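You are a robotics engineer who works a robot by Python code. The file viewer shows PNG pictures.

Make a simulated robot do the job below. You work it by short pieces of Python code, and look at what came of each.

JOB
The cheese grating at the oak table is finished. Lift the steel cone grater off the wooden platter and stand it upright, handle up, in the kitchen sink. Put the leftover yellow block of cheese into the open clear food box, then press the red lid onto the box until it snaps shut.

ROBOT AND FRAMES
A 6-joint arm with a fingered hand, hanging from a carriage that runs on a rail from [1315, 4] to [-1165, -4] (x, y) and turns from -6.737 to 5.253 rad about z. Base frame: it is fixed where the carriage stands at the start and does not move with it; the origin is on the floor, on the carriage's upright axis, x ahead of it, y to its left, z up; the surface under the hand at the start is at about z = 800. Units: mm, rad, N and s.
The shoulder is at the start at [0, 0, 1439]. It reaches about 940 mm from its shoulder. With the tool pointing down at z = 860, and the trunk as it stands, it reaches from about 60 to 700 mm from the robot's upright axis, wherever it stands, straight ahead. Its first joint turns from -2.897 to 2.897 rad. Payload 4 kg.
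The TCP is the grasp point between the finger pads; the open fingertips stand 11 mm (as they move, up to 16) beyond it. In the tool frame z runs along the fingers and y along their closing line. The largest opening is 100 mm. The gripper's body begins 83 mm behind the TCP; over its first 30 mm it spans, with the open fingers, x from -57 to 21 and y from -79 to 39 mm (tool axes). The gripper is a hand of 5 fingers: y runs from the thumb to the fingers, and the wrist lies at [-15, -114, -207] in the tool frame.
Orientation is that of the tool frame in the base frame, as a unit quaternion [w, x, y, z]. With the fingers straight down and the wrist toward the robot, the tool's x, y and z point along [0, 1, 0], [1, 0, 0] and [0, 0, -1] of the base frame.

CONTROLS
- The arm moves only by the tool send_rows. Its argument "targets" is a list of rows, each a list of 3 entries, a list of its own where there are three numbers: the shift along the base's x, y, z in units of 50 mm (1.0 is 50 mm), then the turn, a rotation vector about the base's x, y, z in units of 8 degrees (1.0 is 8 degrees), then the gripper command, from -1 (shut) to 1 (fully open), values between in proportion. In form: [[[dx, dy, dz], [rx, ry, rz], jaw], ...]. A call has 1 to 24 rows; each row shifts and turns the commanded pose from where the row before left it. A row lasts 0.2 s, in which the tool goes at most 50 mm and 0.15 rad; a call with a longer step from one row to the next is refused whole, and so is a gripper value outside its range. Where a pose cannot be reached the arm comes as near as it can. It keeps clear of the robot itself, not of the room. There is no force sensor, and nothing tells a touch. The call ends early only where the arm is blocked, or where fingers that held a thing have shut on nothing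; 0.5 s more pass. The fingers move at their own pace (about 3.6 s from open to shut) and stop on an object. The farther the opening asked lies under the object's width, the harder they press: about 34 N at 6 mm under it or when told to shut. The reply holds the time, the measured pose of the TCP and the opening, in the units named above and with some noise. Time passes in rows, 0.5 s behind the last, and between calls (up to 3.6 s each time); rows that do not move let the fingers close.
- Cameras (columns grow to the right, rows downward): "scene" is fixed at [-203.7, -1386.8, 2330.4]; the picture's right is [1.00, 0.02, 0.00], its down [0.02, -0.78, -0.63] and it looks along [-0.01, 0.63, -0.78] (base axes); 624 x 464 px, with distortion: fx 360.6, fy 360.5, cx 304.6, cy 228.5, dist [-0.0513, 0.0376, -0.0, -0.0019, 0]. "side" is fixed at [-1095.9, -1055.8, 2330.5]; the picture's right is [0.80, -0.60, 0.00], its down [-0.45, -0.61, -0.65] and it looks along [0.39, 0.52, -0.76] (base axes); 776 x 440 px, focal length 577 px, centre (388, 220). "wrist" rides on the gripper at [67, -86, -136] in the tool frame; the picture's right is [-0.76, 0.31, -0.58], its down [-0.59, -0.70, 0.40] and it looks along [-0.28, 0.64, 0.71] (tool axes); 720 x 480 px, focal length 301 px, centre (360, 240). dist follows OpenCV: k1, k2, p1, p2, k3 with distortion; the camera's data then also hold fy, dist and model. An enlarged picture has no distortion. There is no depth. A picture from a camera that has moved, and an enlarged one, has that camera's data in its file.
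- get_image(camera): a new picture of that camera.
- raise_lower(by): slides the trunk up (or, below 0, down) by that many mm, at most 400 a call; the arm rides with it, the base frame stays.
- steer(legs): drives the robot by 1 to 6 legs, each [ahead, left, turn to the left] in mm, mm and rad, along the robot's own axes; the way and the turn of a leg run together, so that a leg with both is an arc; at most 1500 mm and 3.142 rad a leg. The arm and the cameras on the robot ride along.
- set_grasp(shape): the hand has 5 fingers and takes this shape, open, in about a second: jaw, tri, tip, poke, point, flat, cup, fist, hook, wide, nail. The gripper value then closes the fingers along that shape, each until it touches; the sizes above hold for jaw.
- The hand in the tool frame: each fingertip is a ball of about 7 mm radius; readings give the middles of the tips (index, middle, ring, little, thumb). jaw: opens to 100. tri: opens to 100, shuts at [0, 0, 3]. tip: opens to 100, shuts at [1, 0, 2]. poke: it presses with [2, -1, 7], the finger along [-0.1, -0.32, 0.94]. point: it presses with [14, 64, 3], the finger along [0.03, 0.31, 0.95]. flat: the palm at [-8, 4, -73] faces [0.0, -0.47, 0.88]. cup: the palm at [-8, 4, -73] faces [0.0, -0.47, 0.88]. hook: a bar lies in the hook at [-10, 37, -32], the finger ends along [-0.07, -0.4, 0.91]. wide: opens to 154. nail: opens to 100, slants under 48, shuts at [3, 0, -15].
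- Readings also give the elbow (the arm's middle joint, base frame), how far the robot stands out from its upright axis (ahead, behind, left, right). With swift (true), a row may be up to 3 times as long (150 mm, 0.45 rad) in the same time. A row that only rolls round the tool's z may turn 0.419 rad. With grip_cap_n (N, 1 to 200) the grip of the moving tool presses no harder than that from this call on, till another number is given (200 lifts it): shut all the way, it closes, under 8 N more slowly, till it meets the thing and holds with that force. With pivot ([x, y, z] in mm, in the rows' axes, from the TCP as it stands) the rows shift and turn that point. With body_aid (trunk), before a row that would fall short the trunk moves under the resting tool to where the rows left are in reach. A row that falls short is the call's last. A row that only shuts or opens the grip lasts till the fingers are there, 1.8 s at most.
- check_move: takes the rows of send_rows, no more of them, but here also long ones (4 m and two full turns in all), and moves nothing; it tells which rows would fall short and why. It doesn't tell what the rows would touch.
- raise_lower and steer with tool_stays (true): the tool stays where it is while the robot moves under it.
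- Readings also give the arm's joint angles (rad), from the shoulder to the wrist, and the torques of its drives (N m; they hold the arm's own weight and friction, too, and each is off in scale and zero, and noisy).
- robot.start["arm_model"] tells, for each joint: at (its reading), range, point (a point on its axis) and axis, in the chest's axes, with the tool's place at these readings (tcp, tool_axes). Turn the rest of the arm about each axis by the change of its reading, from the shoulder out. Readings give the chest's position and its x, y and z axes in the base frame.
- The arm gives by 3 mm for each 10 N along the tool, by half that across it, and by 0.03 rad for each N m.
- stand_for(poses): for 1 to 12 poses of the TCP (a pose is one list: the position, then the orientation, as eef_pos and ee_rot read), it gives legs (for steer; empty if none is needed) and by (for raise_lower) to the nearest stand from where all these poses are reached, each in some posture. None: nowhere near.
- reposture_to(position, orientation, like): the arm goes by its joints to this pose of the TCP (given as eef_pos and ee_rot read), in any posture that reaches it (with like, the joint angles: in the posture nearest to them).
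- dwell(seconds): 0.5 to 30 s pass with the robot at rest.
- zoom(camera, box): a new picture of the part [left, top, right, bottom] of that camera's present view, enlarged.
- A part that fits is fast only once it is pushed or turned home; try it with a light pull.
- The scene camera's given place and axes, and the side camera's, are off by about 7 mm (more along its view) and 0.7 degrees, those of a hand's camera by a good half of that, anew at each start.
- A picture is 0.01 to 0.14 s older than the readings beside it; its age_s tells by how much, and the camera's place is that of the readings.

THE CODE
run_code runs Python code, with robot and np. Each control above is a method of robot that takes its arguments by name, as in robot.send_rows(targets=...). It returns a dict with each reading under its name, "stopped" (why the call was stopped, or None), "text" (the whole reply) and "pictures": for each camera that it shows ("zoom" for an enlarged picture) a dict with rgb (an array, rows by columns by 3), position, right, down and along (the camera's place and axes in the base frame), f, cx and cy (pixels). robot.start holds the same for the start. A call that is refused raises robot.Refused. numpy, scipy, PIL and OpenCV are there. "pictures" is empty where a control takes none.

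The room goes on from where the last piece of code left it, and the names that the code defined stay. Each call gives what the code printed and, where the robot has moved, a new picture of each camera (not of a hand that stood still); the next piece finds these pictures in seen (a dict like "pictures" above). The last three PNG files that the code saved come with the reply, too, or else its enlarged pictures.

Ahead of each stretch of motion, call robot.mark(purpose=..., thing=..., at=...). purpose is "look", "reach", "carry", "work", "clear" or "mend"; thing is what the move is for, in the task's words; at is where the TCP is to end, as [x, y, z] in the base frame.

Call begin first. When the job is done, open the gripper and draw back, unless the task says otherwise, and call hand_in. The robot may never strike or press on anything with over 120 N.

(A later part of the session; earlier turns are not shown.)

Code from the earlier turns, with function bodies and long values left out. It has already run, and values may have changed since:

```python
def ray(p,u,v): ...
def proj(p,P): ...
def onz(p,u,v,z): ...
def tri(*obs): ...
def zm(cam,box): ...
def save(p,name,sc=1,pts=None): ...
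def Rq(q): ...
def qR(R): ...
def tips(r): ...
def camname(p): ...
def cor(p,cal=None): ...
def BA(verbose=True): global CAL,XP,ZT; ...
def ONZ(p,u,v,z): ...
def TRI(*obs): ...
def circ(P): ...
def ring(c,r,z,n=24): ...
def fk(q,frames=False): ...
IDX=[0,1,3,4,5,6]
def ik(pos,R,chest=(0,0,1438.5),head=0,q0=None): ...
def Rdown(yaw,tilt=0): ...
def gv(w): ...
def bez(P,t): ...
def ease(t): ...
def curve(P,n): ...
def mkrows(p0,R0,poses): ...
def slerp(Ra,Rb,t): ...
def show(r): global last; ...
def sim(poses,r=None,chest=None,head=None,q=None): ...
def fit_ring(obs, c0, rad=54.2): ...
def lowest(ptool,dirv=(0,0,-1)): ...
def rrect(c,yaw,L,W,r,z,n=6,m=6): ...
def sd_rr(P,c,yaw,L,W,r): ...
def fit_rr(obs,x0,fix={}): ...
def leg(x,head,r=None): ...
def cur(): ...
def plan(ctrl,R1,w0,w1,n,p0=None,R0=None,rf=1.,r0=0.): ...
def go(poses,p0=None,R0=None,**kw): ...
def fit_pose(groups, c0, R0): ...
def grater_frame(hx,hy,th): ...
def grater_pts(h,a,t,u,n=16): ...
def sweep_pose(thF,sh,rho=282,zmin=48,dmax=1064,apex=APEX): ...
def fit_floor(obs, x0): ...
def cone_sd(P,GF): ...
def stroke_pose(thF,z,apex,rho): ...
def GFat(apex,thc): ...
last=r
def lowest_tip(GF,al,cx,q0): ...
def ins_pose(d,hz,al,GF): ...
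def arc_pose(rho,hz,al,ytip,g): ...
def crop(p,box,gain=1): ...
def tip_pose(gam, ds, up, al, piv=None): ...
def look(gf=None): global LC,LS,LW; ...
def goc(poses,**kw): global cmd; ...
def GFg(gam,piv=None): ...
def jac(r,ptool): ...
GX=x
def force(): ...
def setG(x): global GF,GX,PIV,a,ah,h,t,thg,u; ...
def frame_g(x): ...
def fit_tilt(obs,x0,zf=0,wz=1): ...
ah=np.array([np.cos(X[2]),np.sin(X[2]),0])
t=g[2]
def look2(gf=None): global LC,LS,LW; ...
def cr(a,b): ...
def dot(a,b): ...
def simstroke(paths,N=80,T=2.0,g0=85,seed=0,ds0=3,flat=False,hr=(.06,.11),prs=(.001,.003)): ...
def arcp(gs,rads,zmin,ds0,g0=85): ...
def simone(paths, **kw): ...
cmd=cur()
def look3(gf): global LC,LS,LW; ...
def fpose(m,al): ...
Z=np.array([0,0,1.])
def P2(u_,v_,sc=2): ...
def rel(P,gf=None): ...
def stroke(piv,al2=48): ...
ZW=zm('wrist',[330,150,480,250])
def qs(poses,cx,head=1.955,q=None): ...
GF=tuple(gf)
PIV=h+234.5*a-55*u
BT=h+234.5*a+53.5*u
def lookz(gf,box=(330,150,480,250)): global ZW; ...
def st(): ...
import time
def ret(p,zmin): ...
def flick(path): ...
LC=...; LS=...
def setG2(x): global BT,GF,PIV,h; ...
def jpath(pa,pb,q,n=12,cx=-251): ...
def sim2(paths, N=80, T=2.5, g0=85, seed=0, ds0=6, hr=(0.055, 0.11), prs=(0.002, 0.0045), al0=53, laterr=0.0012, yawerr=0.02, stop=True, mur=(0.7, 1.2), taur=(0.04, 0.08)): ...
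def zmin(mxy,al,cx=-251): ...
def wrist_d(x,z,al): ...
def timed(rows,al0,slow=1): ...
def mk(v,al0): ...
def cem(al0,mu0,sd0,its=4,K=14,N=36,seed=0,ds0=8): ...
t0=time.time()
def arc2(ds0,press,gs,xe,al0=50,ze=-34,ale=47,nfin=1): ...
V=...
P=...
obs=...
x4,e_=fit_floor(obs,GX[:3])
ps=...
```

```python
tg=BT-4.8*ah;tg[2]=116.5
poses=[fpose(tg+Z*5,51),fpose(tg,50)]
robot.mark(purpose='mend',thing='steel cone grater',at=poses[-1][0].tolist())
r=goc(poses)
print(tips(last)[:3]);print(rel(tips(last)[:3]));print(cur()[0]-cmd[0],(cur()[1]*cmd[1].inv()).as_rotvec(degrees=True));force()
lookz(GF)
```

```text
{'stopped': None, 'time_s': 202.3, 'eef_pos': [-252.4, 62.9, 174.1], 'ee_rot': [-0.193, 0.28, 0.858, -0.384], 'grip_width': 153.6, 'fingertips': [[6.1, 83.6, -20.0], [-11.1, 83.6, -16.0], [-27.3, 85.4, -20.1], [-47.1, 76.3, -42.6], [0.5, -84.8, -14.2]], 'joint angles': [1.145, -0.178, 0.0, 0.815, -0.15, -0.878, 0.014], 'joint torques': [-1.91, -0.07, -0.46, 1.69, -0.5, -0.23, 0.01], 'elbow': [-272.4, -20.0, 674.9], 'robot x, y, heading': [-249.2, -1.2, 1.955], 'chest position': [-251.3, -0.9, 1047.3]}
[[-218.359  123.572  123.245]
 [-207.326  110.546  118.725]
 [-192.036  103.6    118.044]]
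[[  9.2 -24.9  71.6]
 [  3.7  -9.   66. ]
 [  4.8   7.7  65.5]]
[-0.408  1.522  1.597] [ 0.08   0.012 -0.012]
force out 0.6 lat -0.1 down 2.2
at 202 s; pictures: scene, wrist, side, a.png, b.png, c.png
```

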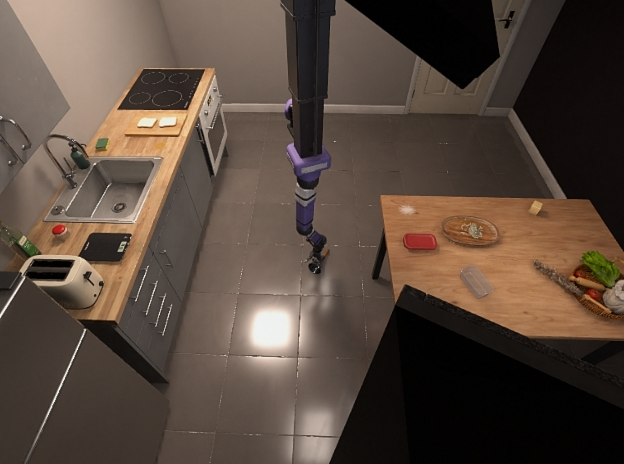

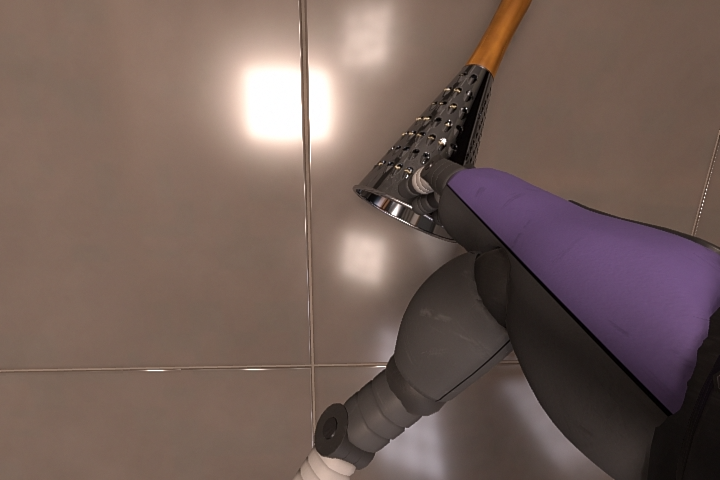

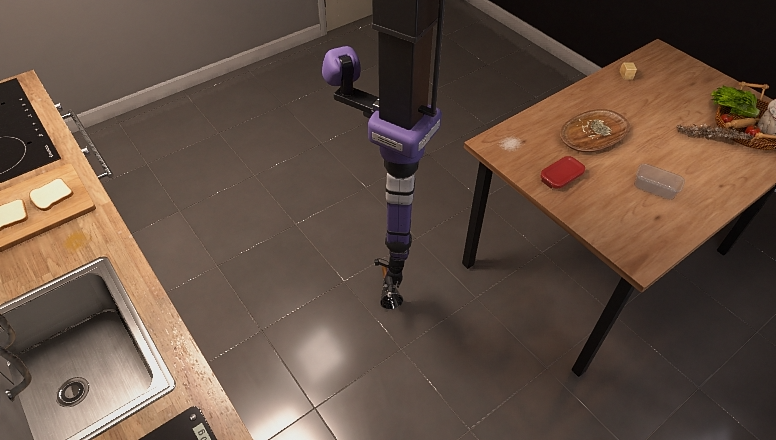

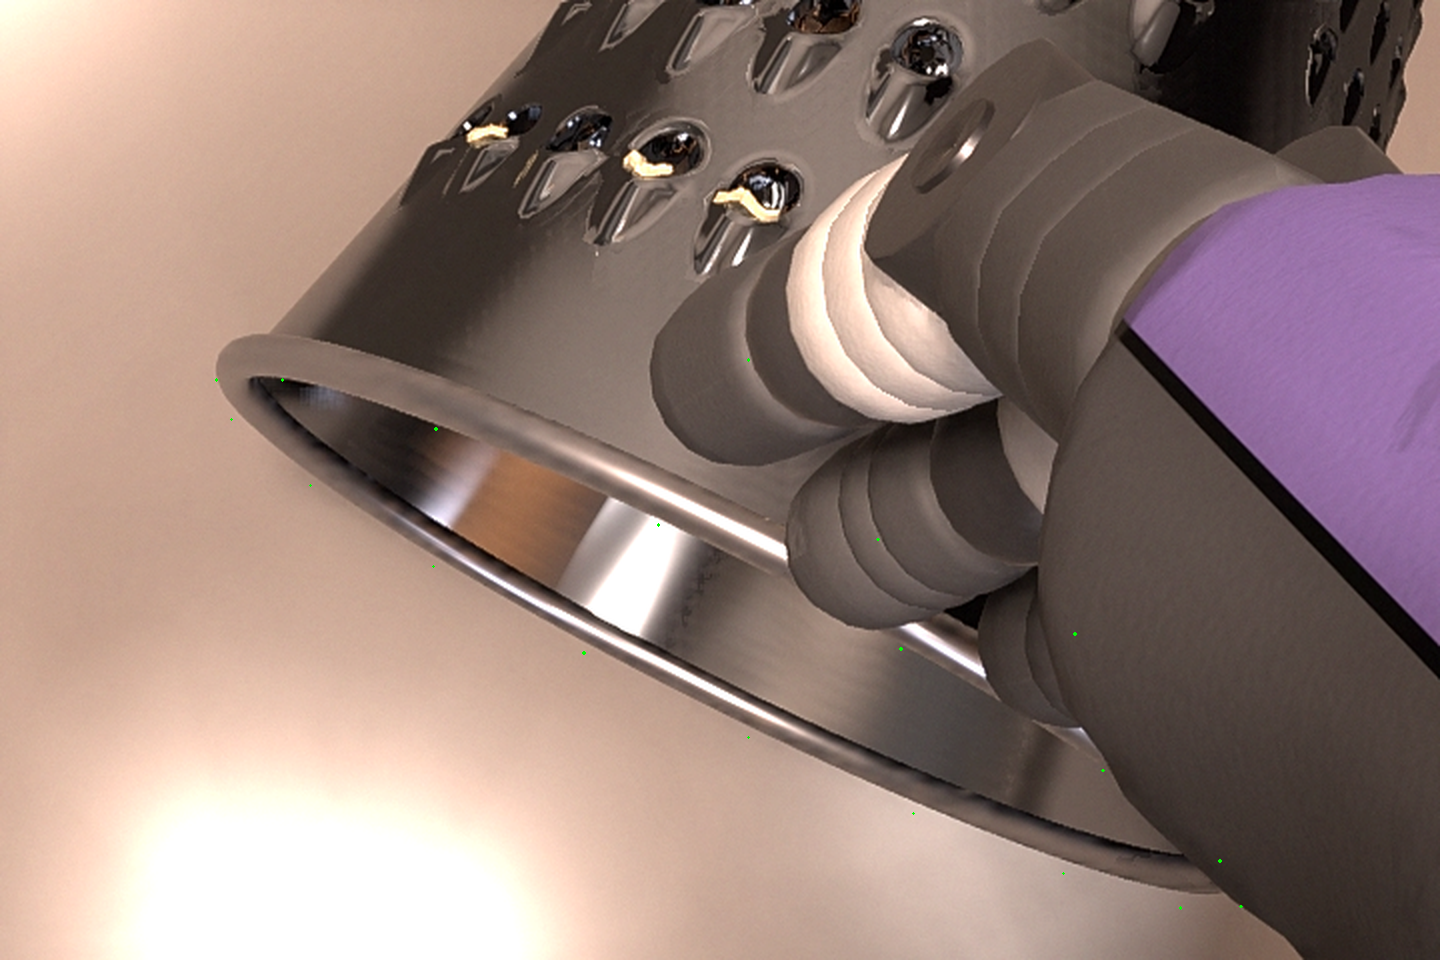

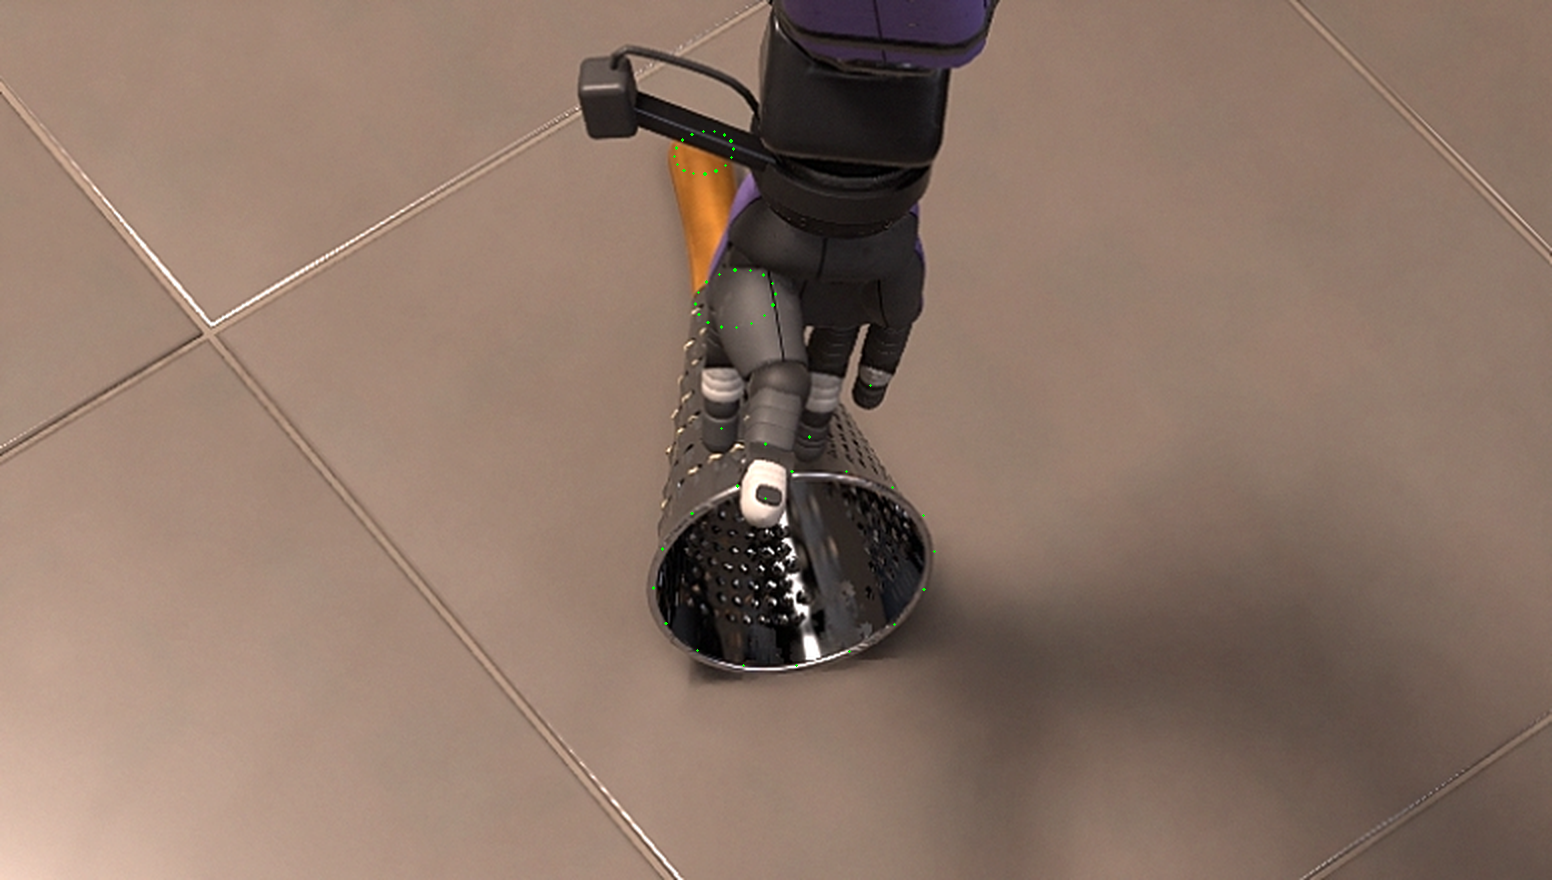

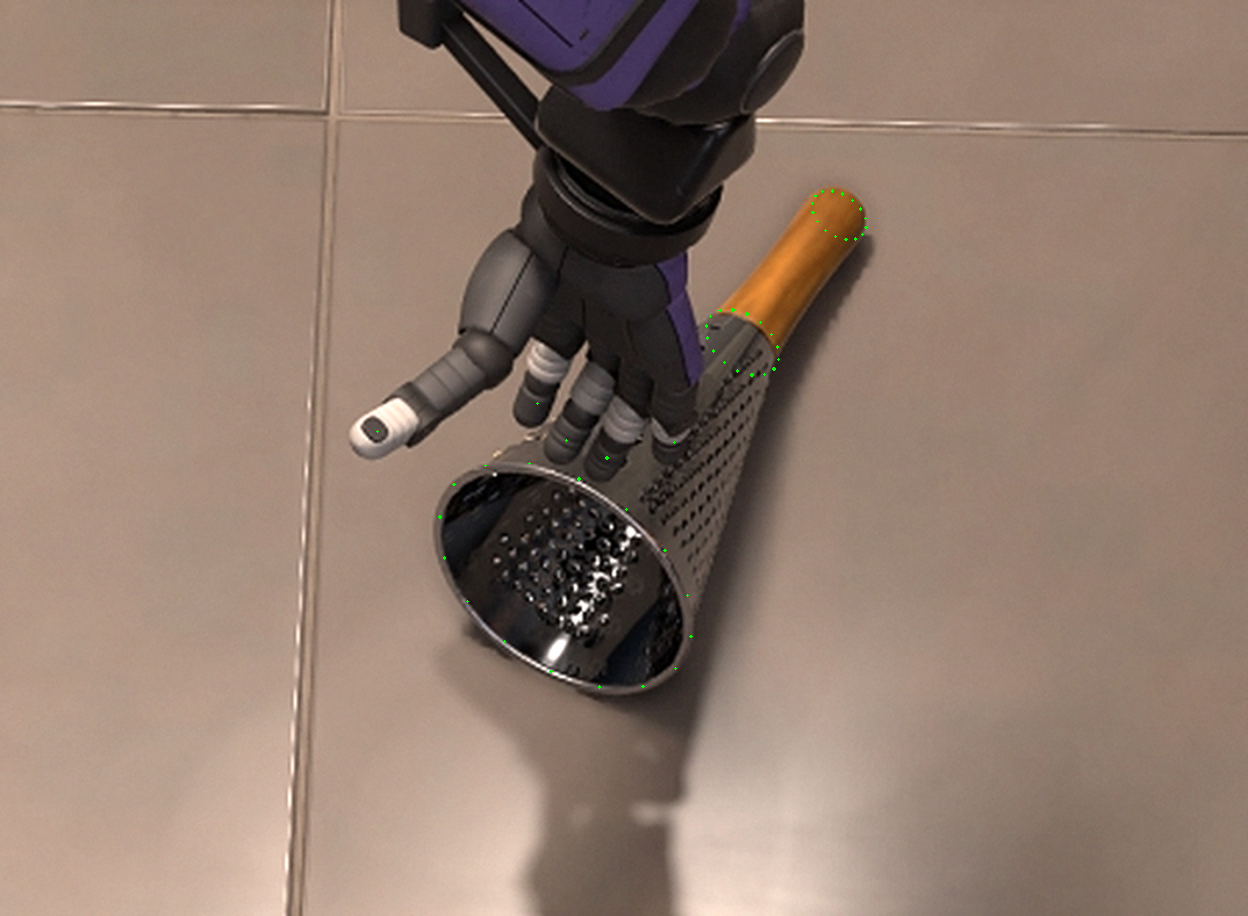

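```python
cmd=(cur()[0],cmd[1]);P00=cmd[0].copy();R0=cmd[1];TIP0=tips(last)[1:3].mean(0);free=np.array(last['joint torques'])[IDX]
prof=[(0,-6.5),(.5,-10),(3,-11.8),(9,-12),(15,-12),(21,-11.6),(27,-10.8)]
poses=[(P00+ah*o_+t*.6+Z*z_,R0,1) for o_,z_ in prof]
robot.mark(purpose='mend',thing='steel cone grater',at=poses[-1][0].tolist())
r=goc(poses)
st()
lookz(GFg(86))
```

```text
{'stopped': None, 'time_s': 204.1, 'eef_pos': [-261.2, 42.4, 164.1], 'ee_rot': [-0.189, 0.28, 0.864, -0.373], 'grip_width': 153.5, 'fingertips': [[6.1, 83.6, -20.0], [-12.2, 84.1, -16.0], [-27.3, 85.4, -20.1], [-47.1, 76.3, -42.6], [0.5, -84.8, -14.2]], 'joint angles': [1.208, -0.213, 0.0, 0.798, -0.12, -0.806, -0.079], 'joint torques': [-2.23, -3.75, -0.35, -0.59, 0.16, -0.86, 0.08], 'elbow': [-281.8, -30.3, 676.0], 'robot x, y, heading': [-249.2, -1.2, 1.955], 'chest position': [-251.0, -0.7, 1047.2]}
tips out 20.7 lat 2.4 z -8.5 | cmd out 27.0 z -10.8
force out 3.7 lat 0.4 down 4.2
[[-226.526  104.209  115.074]
 [-214.375   90.899  109.944]
 [-200.08    84.405  109.856]]
at 204 s; pictures: scene, wrist, side, a.png, b.png, c.png
```

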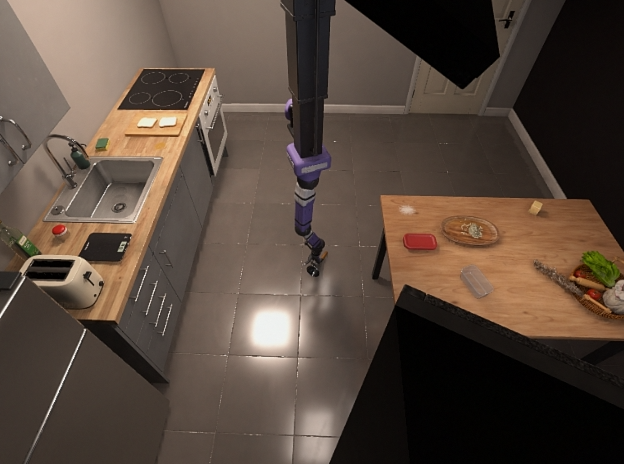

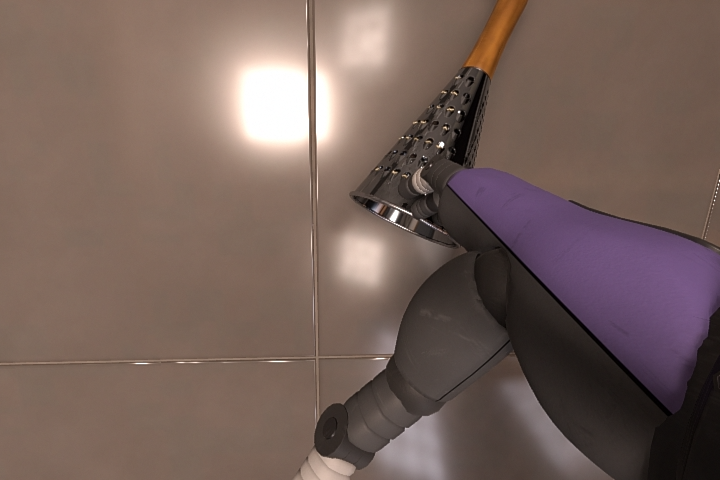

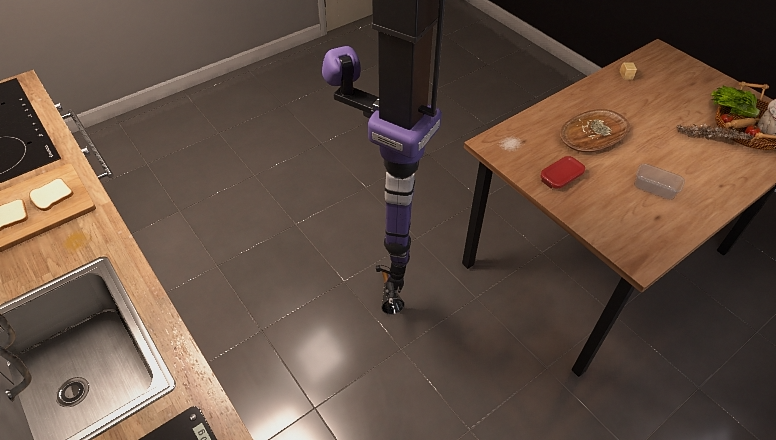

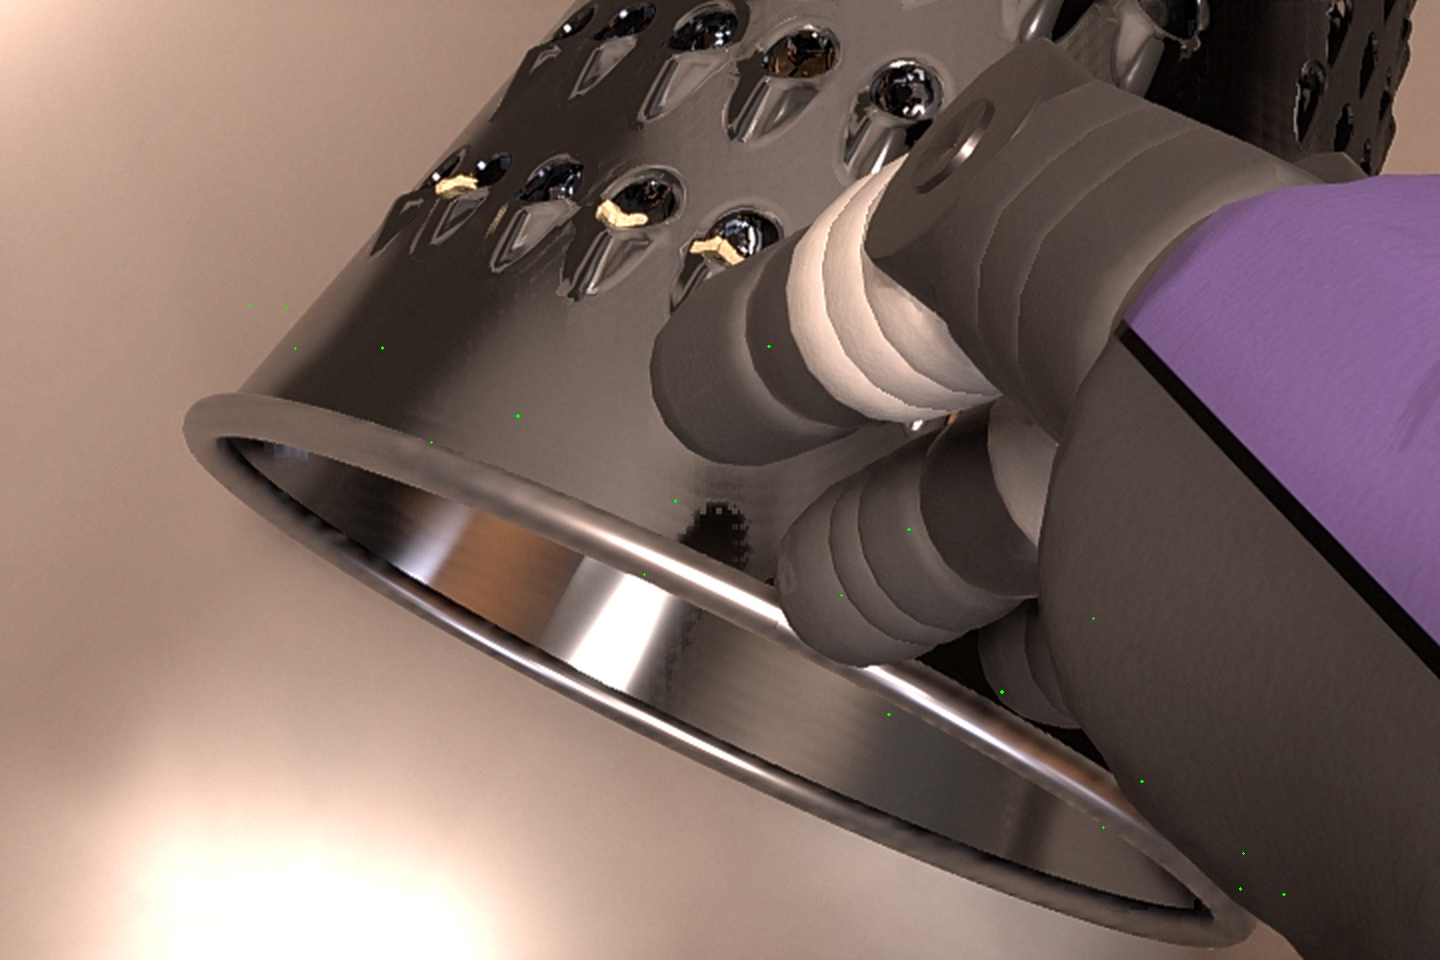

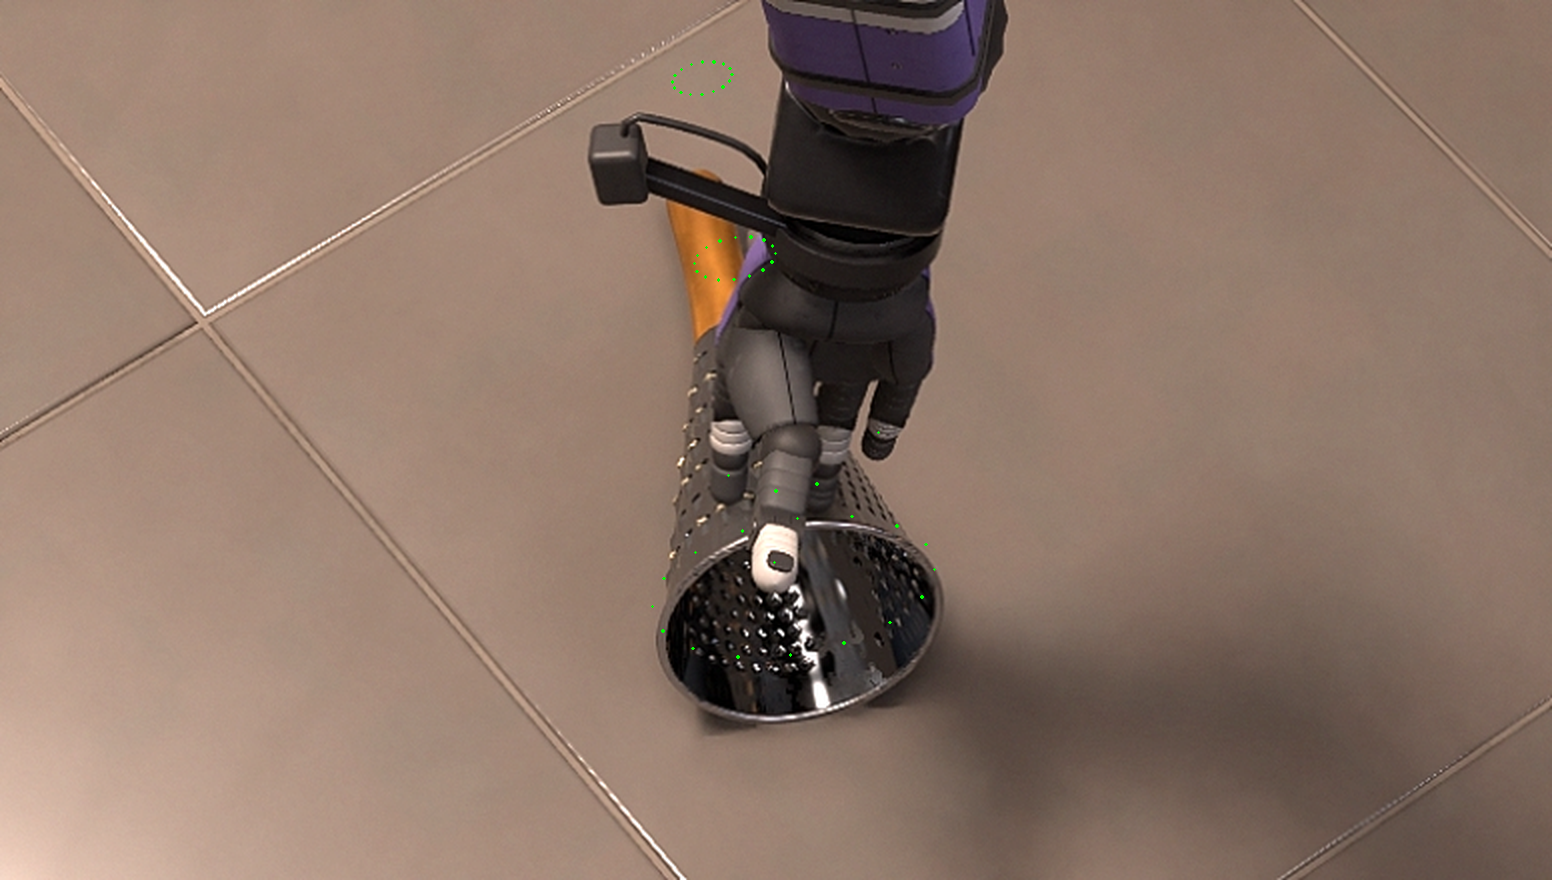

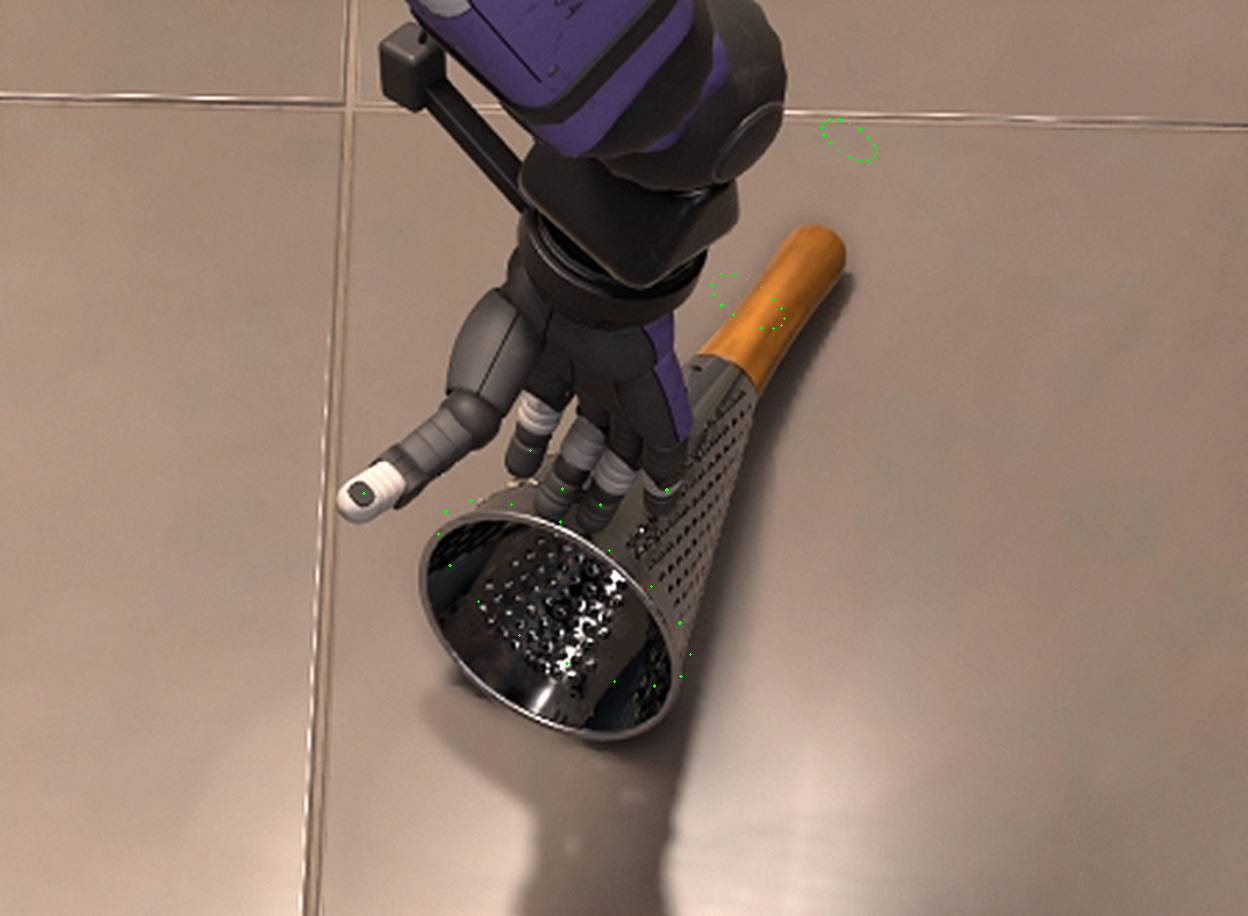

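```python
prof=[(27.5,-14),(33,-14.3),(39,-14)]
poses=[(P00+ah*o_+t*1.2+Z*z_,R0,1) for o_,z_ in prof]
robot.mark(purpose='mend',thing='steel cone grater',at=poses[-1][0].tolist())
r=goc(poses)
st()
lookz(GFg(92,PIV+22*ah))
```

```text
{'stopped': None, 'time_s': 205.5, 'eef_pos': [-262.4, 33.8, 162.1], 'ee_rot': [-0.185, 0.281, 0.867, -0.367], 'grip_width': 153.6, 'fingertips': [[6.1, 83.6, -20.0], [-10.6, 85.1, -17.2], [-27.3, 85.4, -20.1], [-47.1, 76.3, -42.6], [0.5, -84.8, -14.2]], 'joint angles': [1.244, -0.236, 0.0, 0.81, -0.106, -0.784, -0.127], 'joint torques': [-1.53, -6.17, -0.27, -1.6, 0.52, -0.71, 0.02], 'elbow': [-289.9, -32.2, 679.2], 'robot x, y, heading': [-249.2, -1.2, 1.955], 'chest position': [-250.8, -0.6, 1047.3]}
tips out 27.1 lat 5.0 z -9.3 | cmd out 39.0 z -14.0
force out 6.3 lat 1.1 down 4.7
[[-227.178   96.117  114.119]
 [-215.209   85.075  109.241]
 [-200.656   76.382  109.025]]
at 205 s; pictures: scene, wrist, side, a.png, b.png, c.png
```

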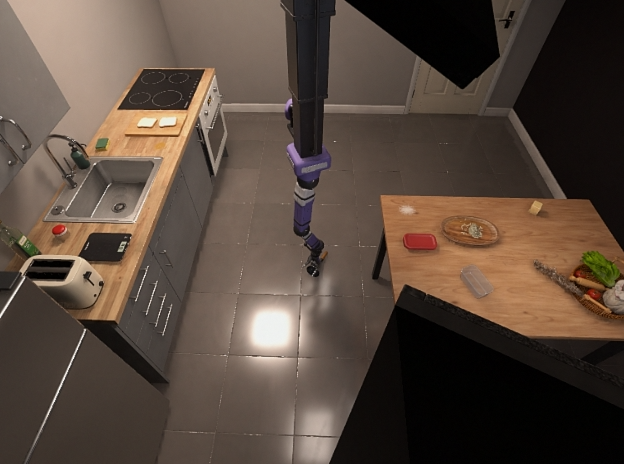

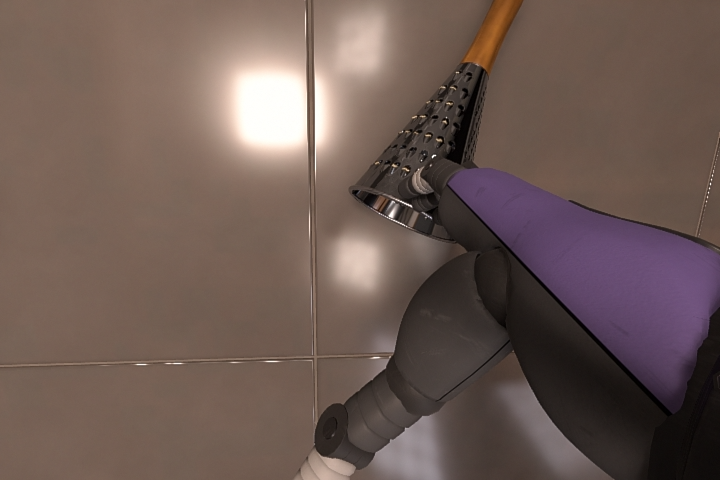

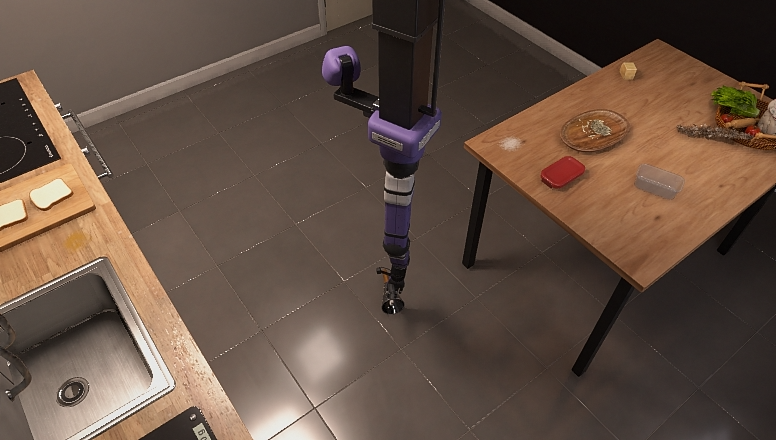

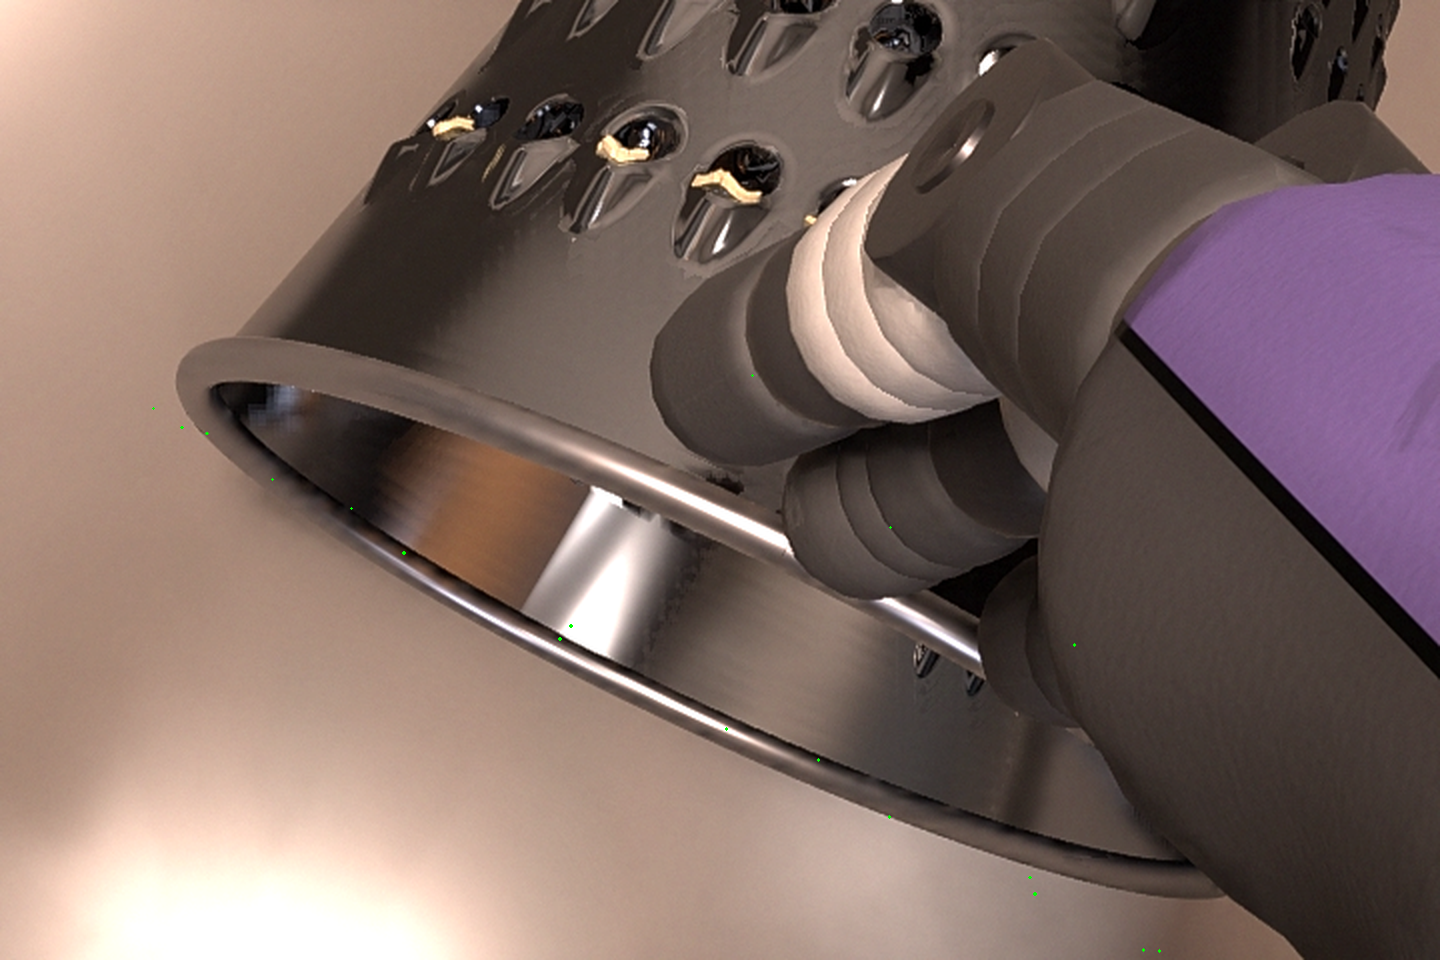

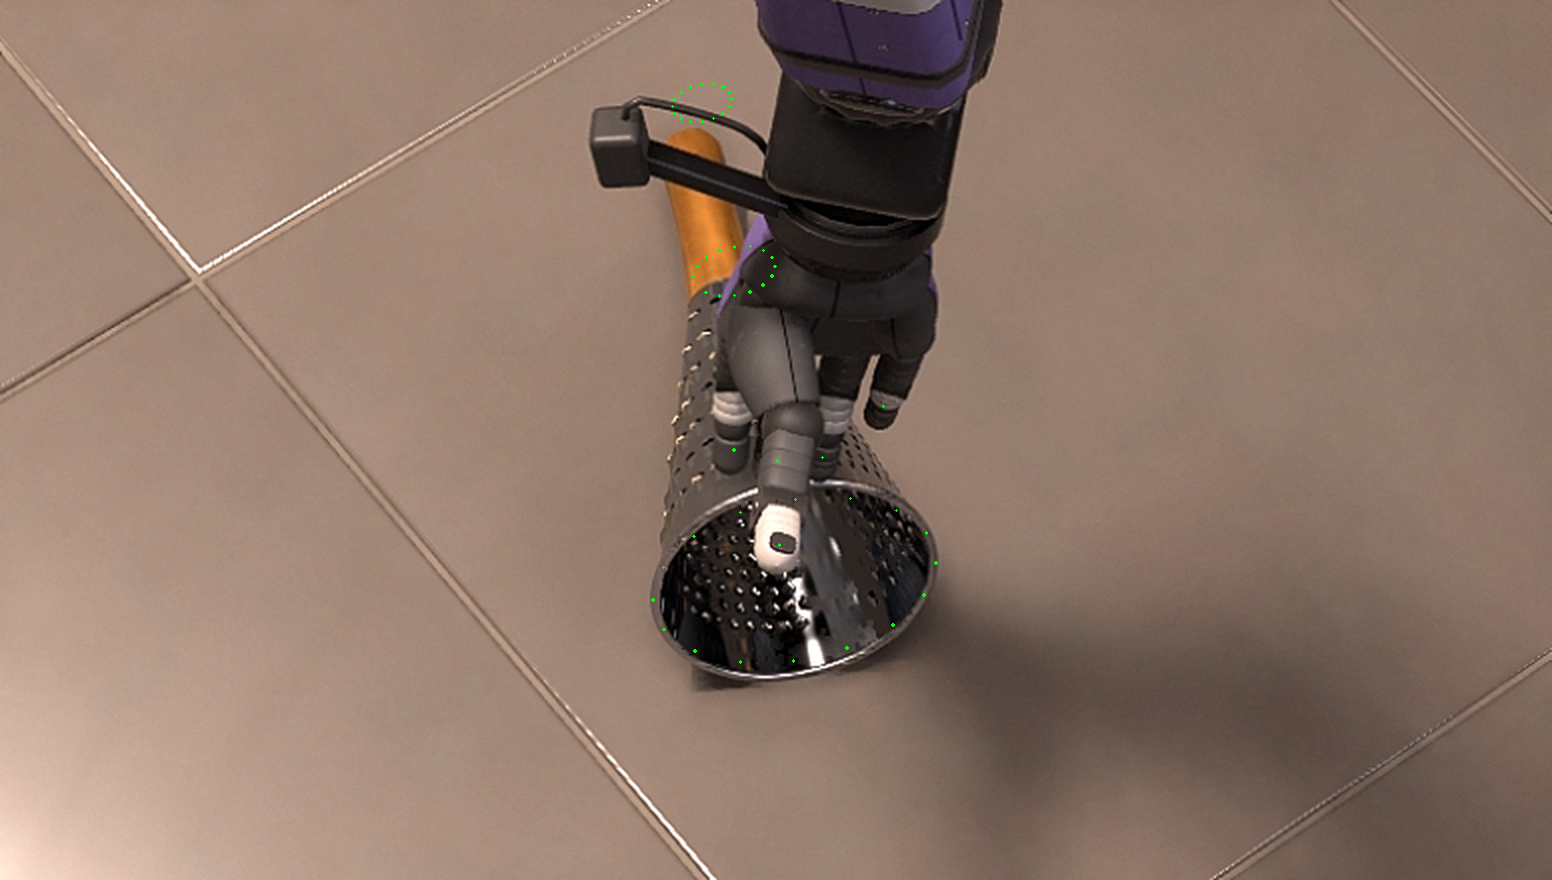

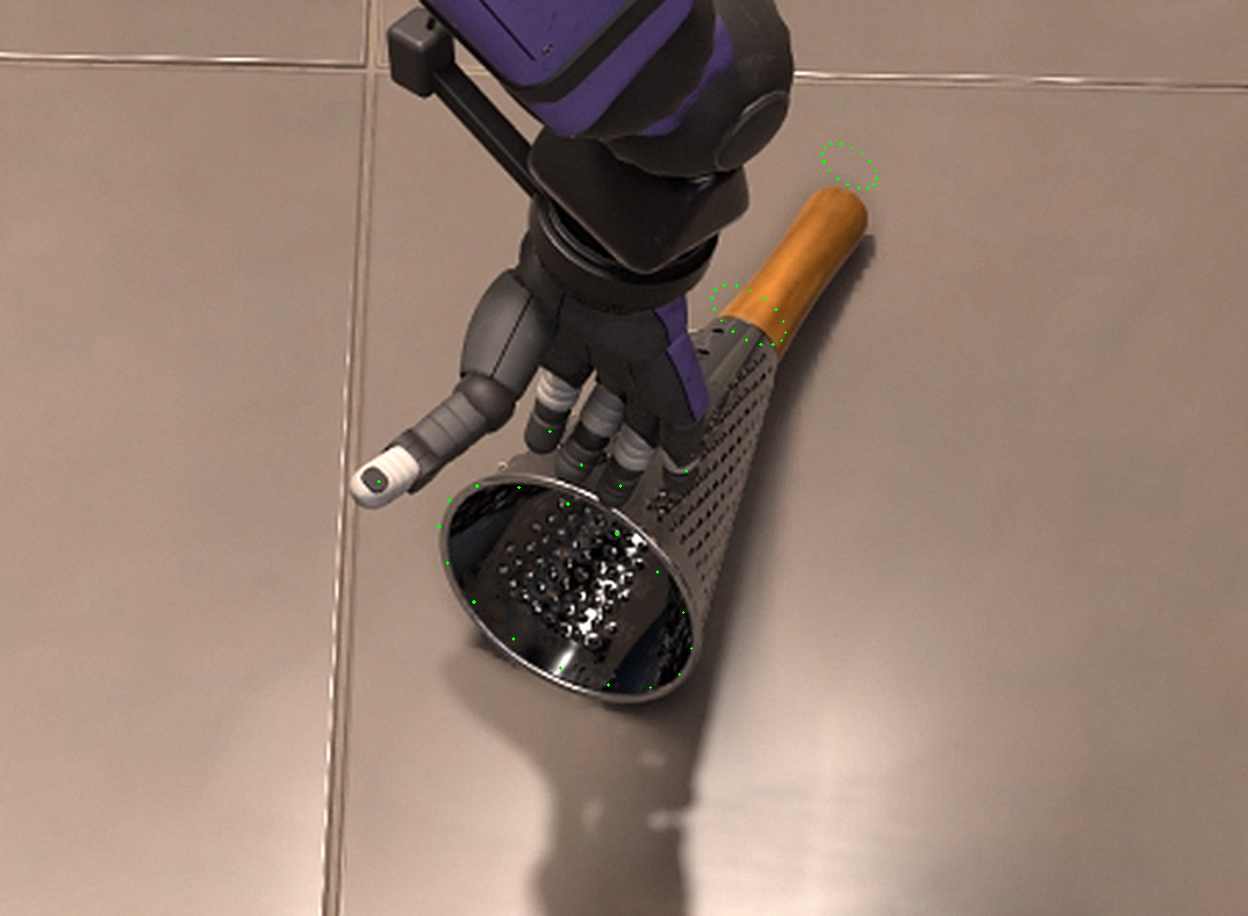

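```python
prof=[(43,-1.5,-14),(48,-3,-13.6),(53,-3,-12.6)]
poses=[(P00+ah*o_+t*l_+Z*z_,R0,1) for o_,l_,z_ in prof]
robot.mark(purpose='mend',thing='steel cone grater',at=poses[-1][0].tolist())
r=goc(poses)
st()
lookz(GFg(90,PIV+22*ah))
```

```text
{'stopped': None, 'time_s': 206.6, 'eef_pos': [-272.3, 25.4, 164.1], 'ee_rot': [-0.182, 0.282, 0.871, -0.36], 'grip_width': 153.6, 'fingertips': [[6.1, 83.6, -20.0], [-11.9, 89.6, -20.1], [-27.3, 85.4, -20.1], [-47.1, 76.3, -42.6], [0.5, -84.8, -14.2]], 'joint angles': [1.262, -0.279, 0.0, 0.855, -0.103, -0.771, -0.148], 'joint torques': [-2.1, -8.8, -0.21, -3.47, 0.83, -1.73, 0.18], 'elbow': [-302.5, -44.3, 682.2], 'robot x, y, heading': [-249.2, -1.2, 1.955], 'chest position': [-251.0, 0.4, 1047.1]}
tips out 35.9 lat 1.4 z -6.8 | cmd out 53.0 z -12.6
force out 9.5 lat 0.6 down 4.3
[[-236.548   88.338  117.337]
 [-220.389   80.692  110.98 ]
 [-209.967   68.673  112.288]]
at 207 s; pictures: scene, wrist, side, a.png, b.png, c.png
```

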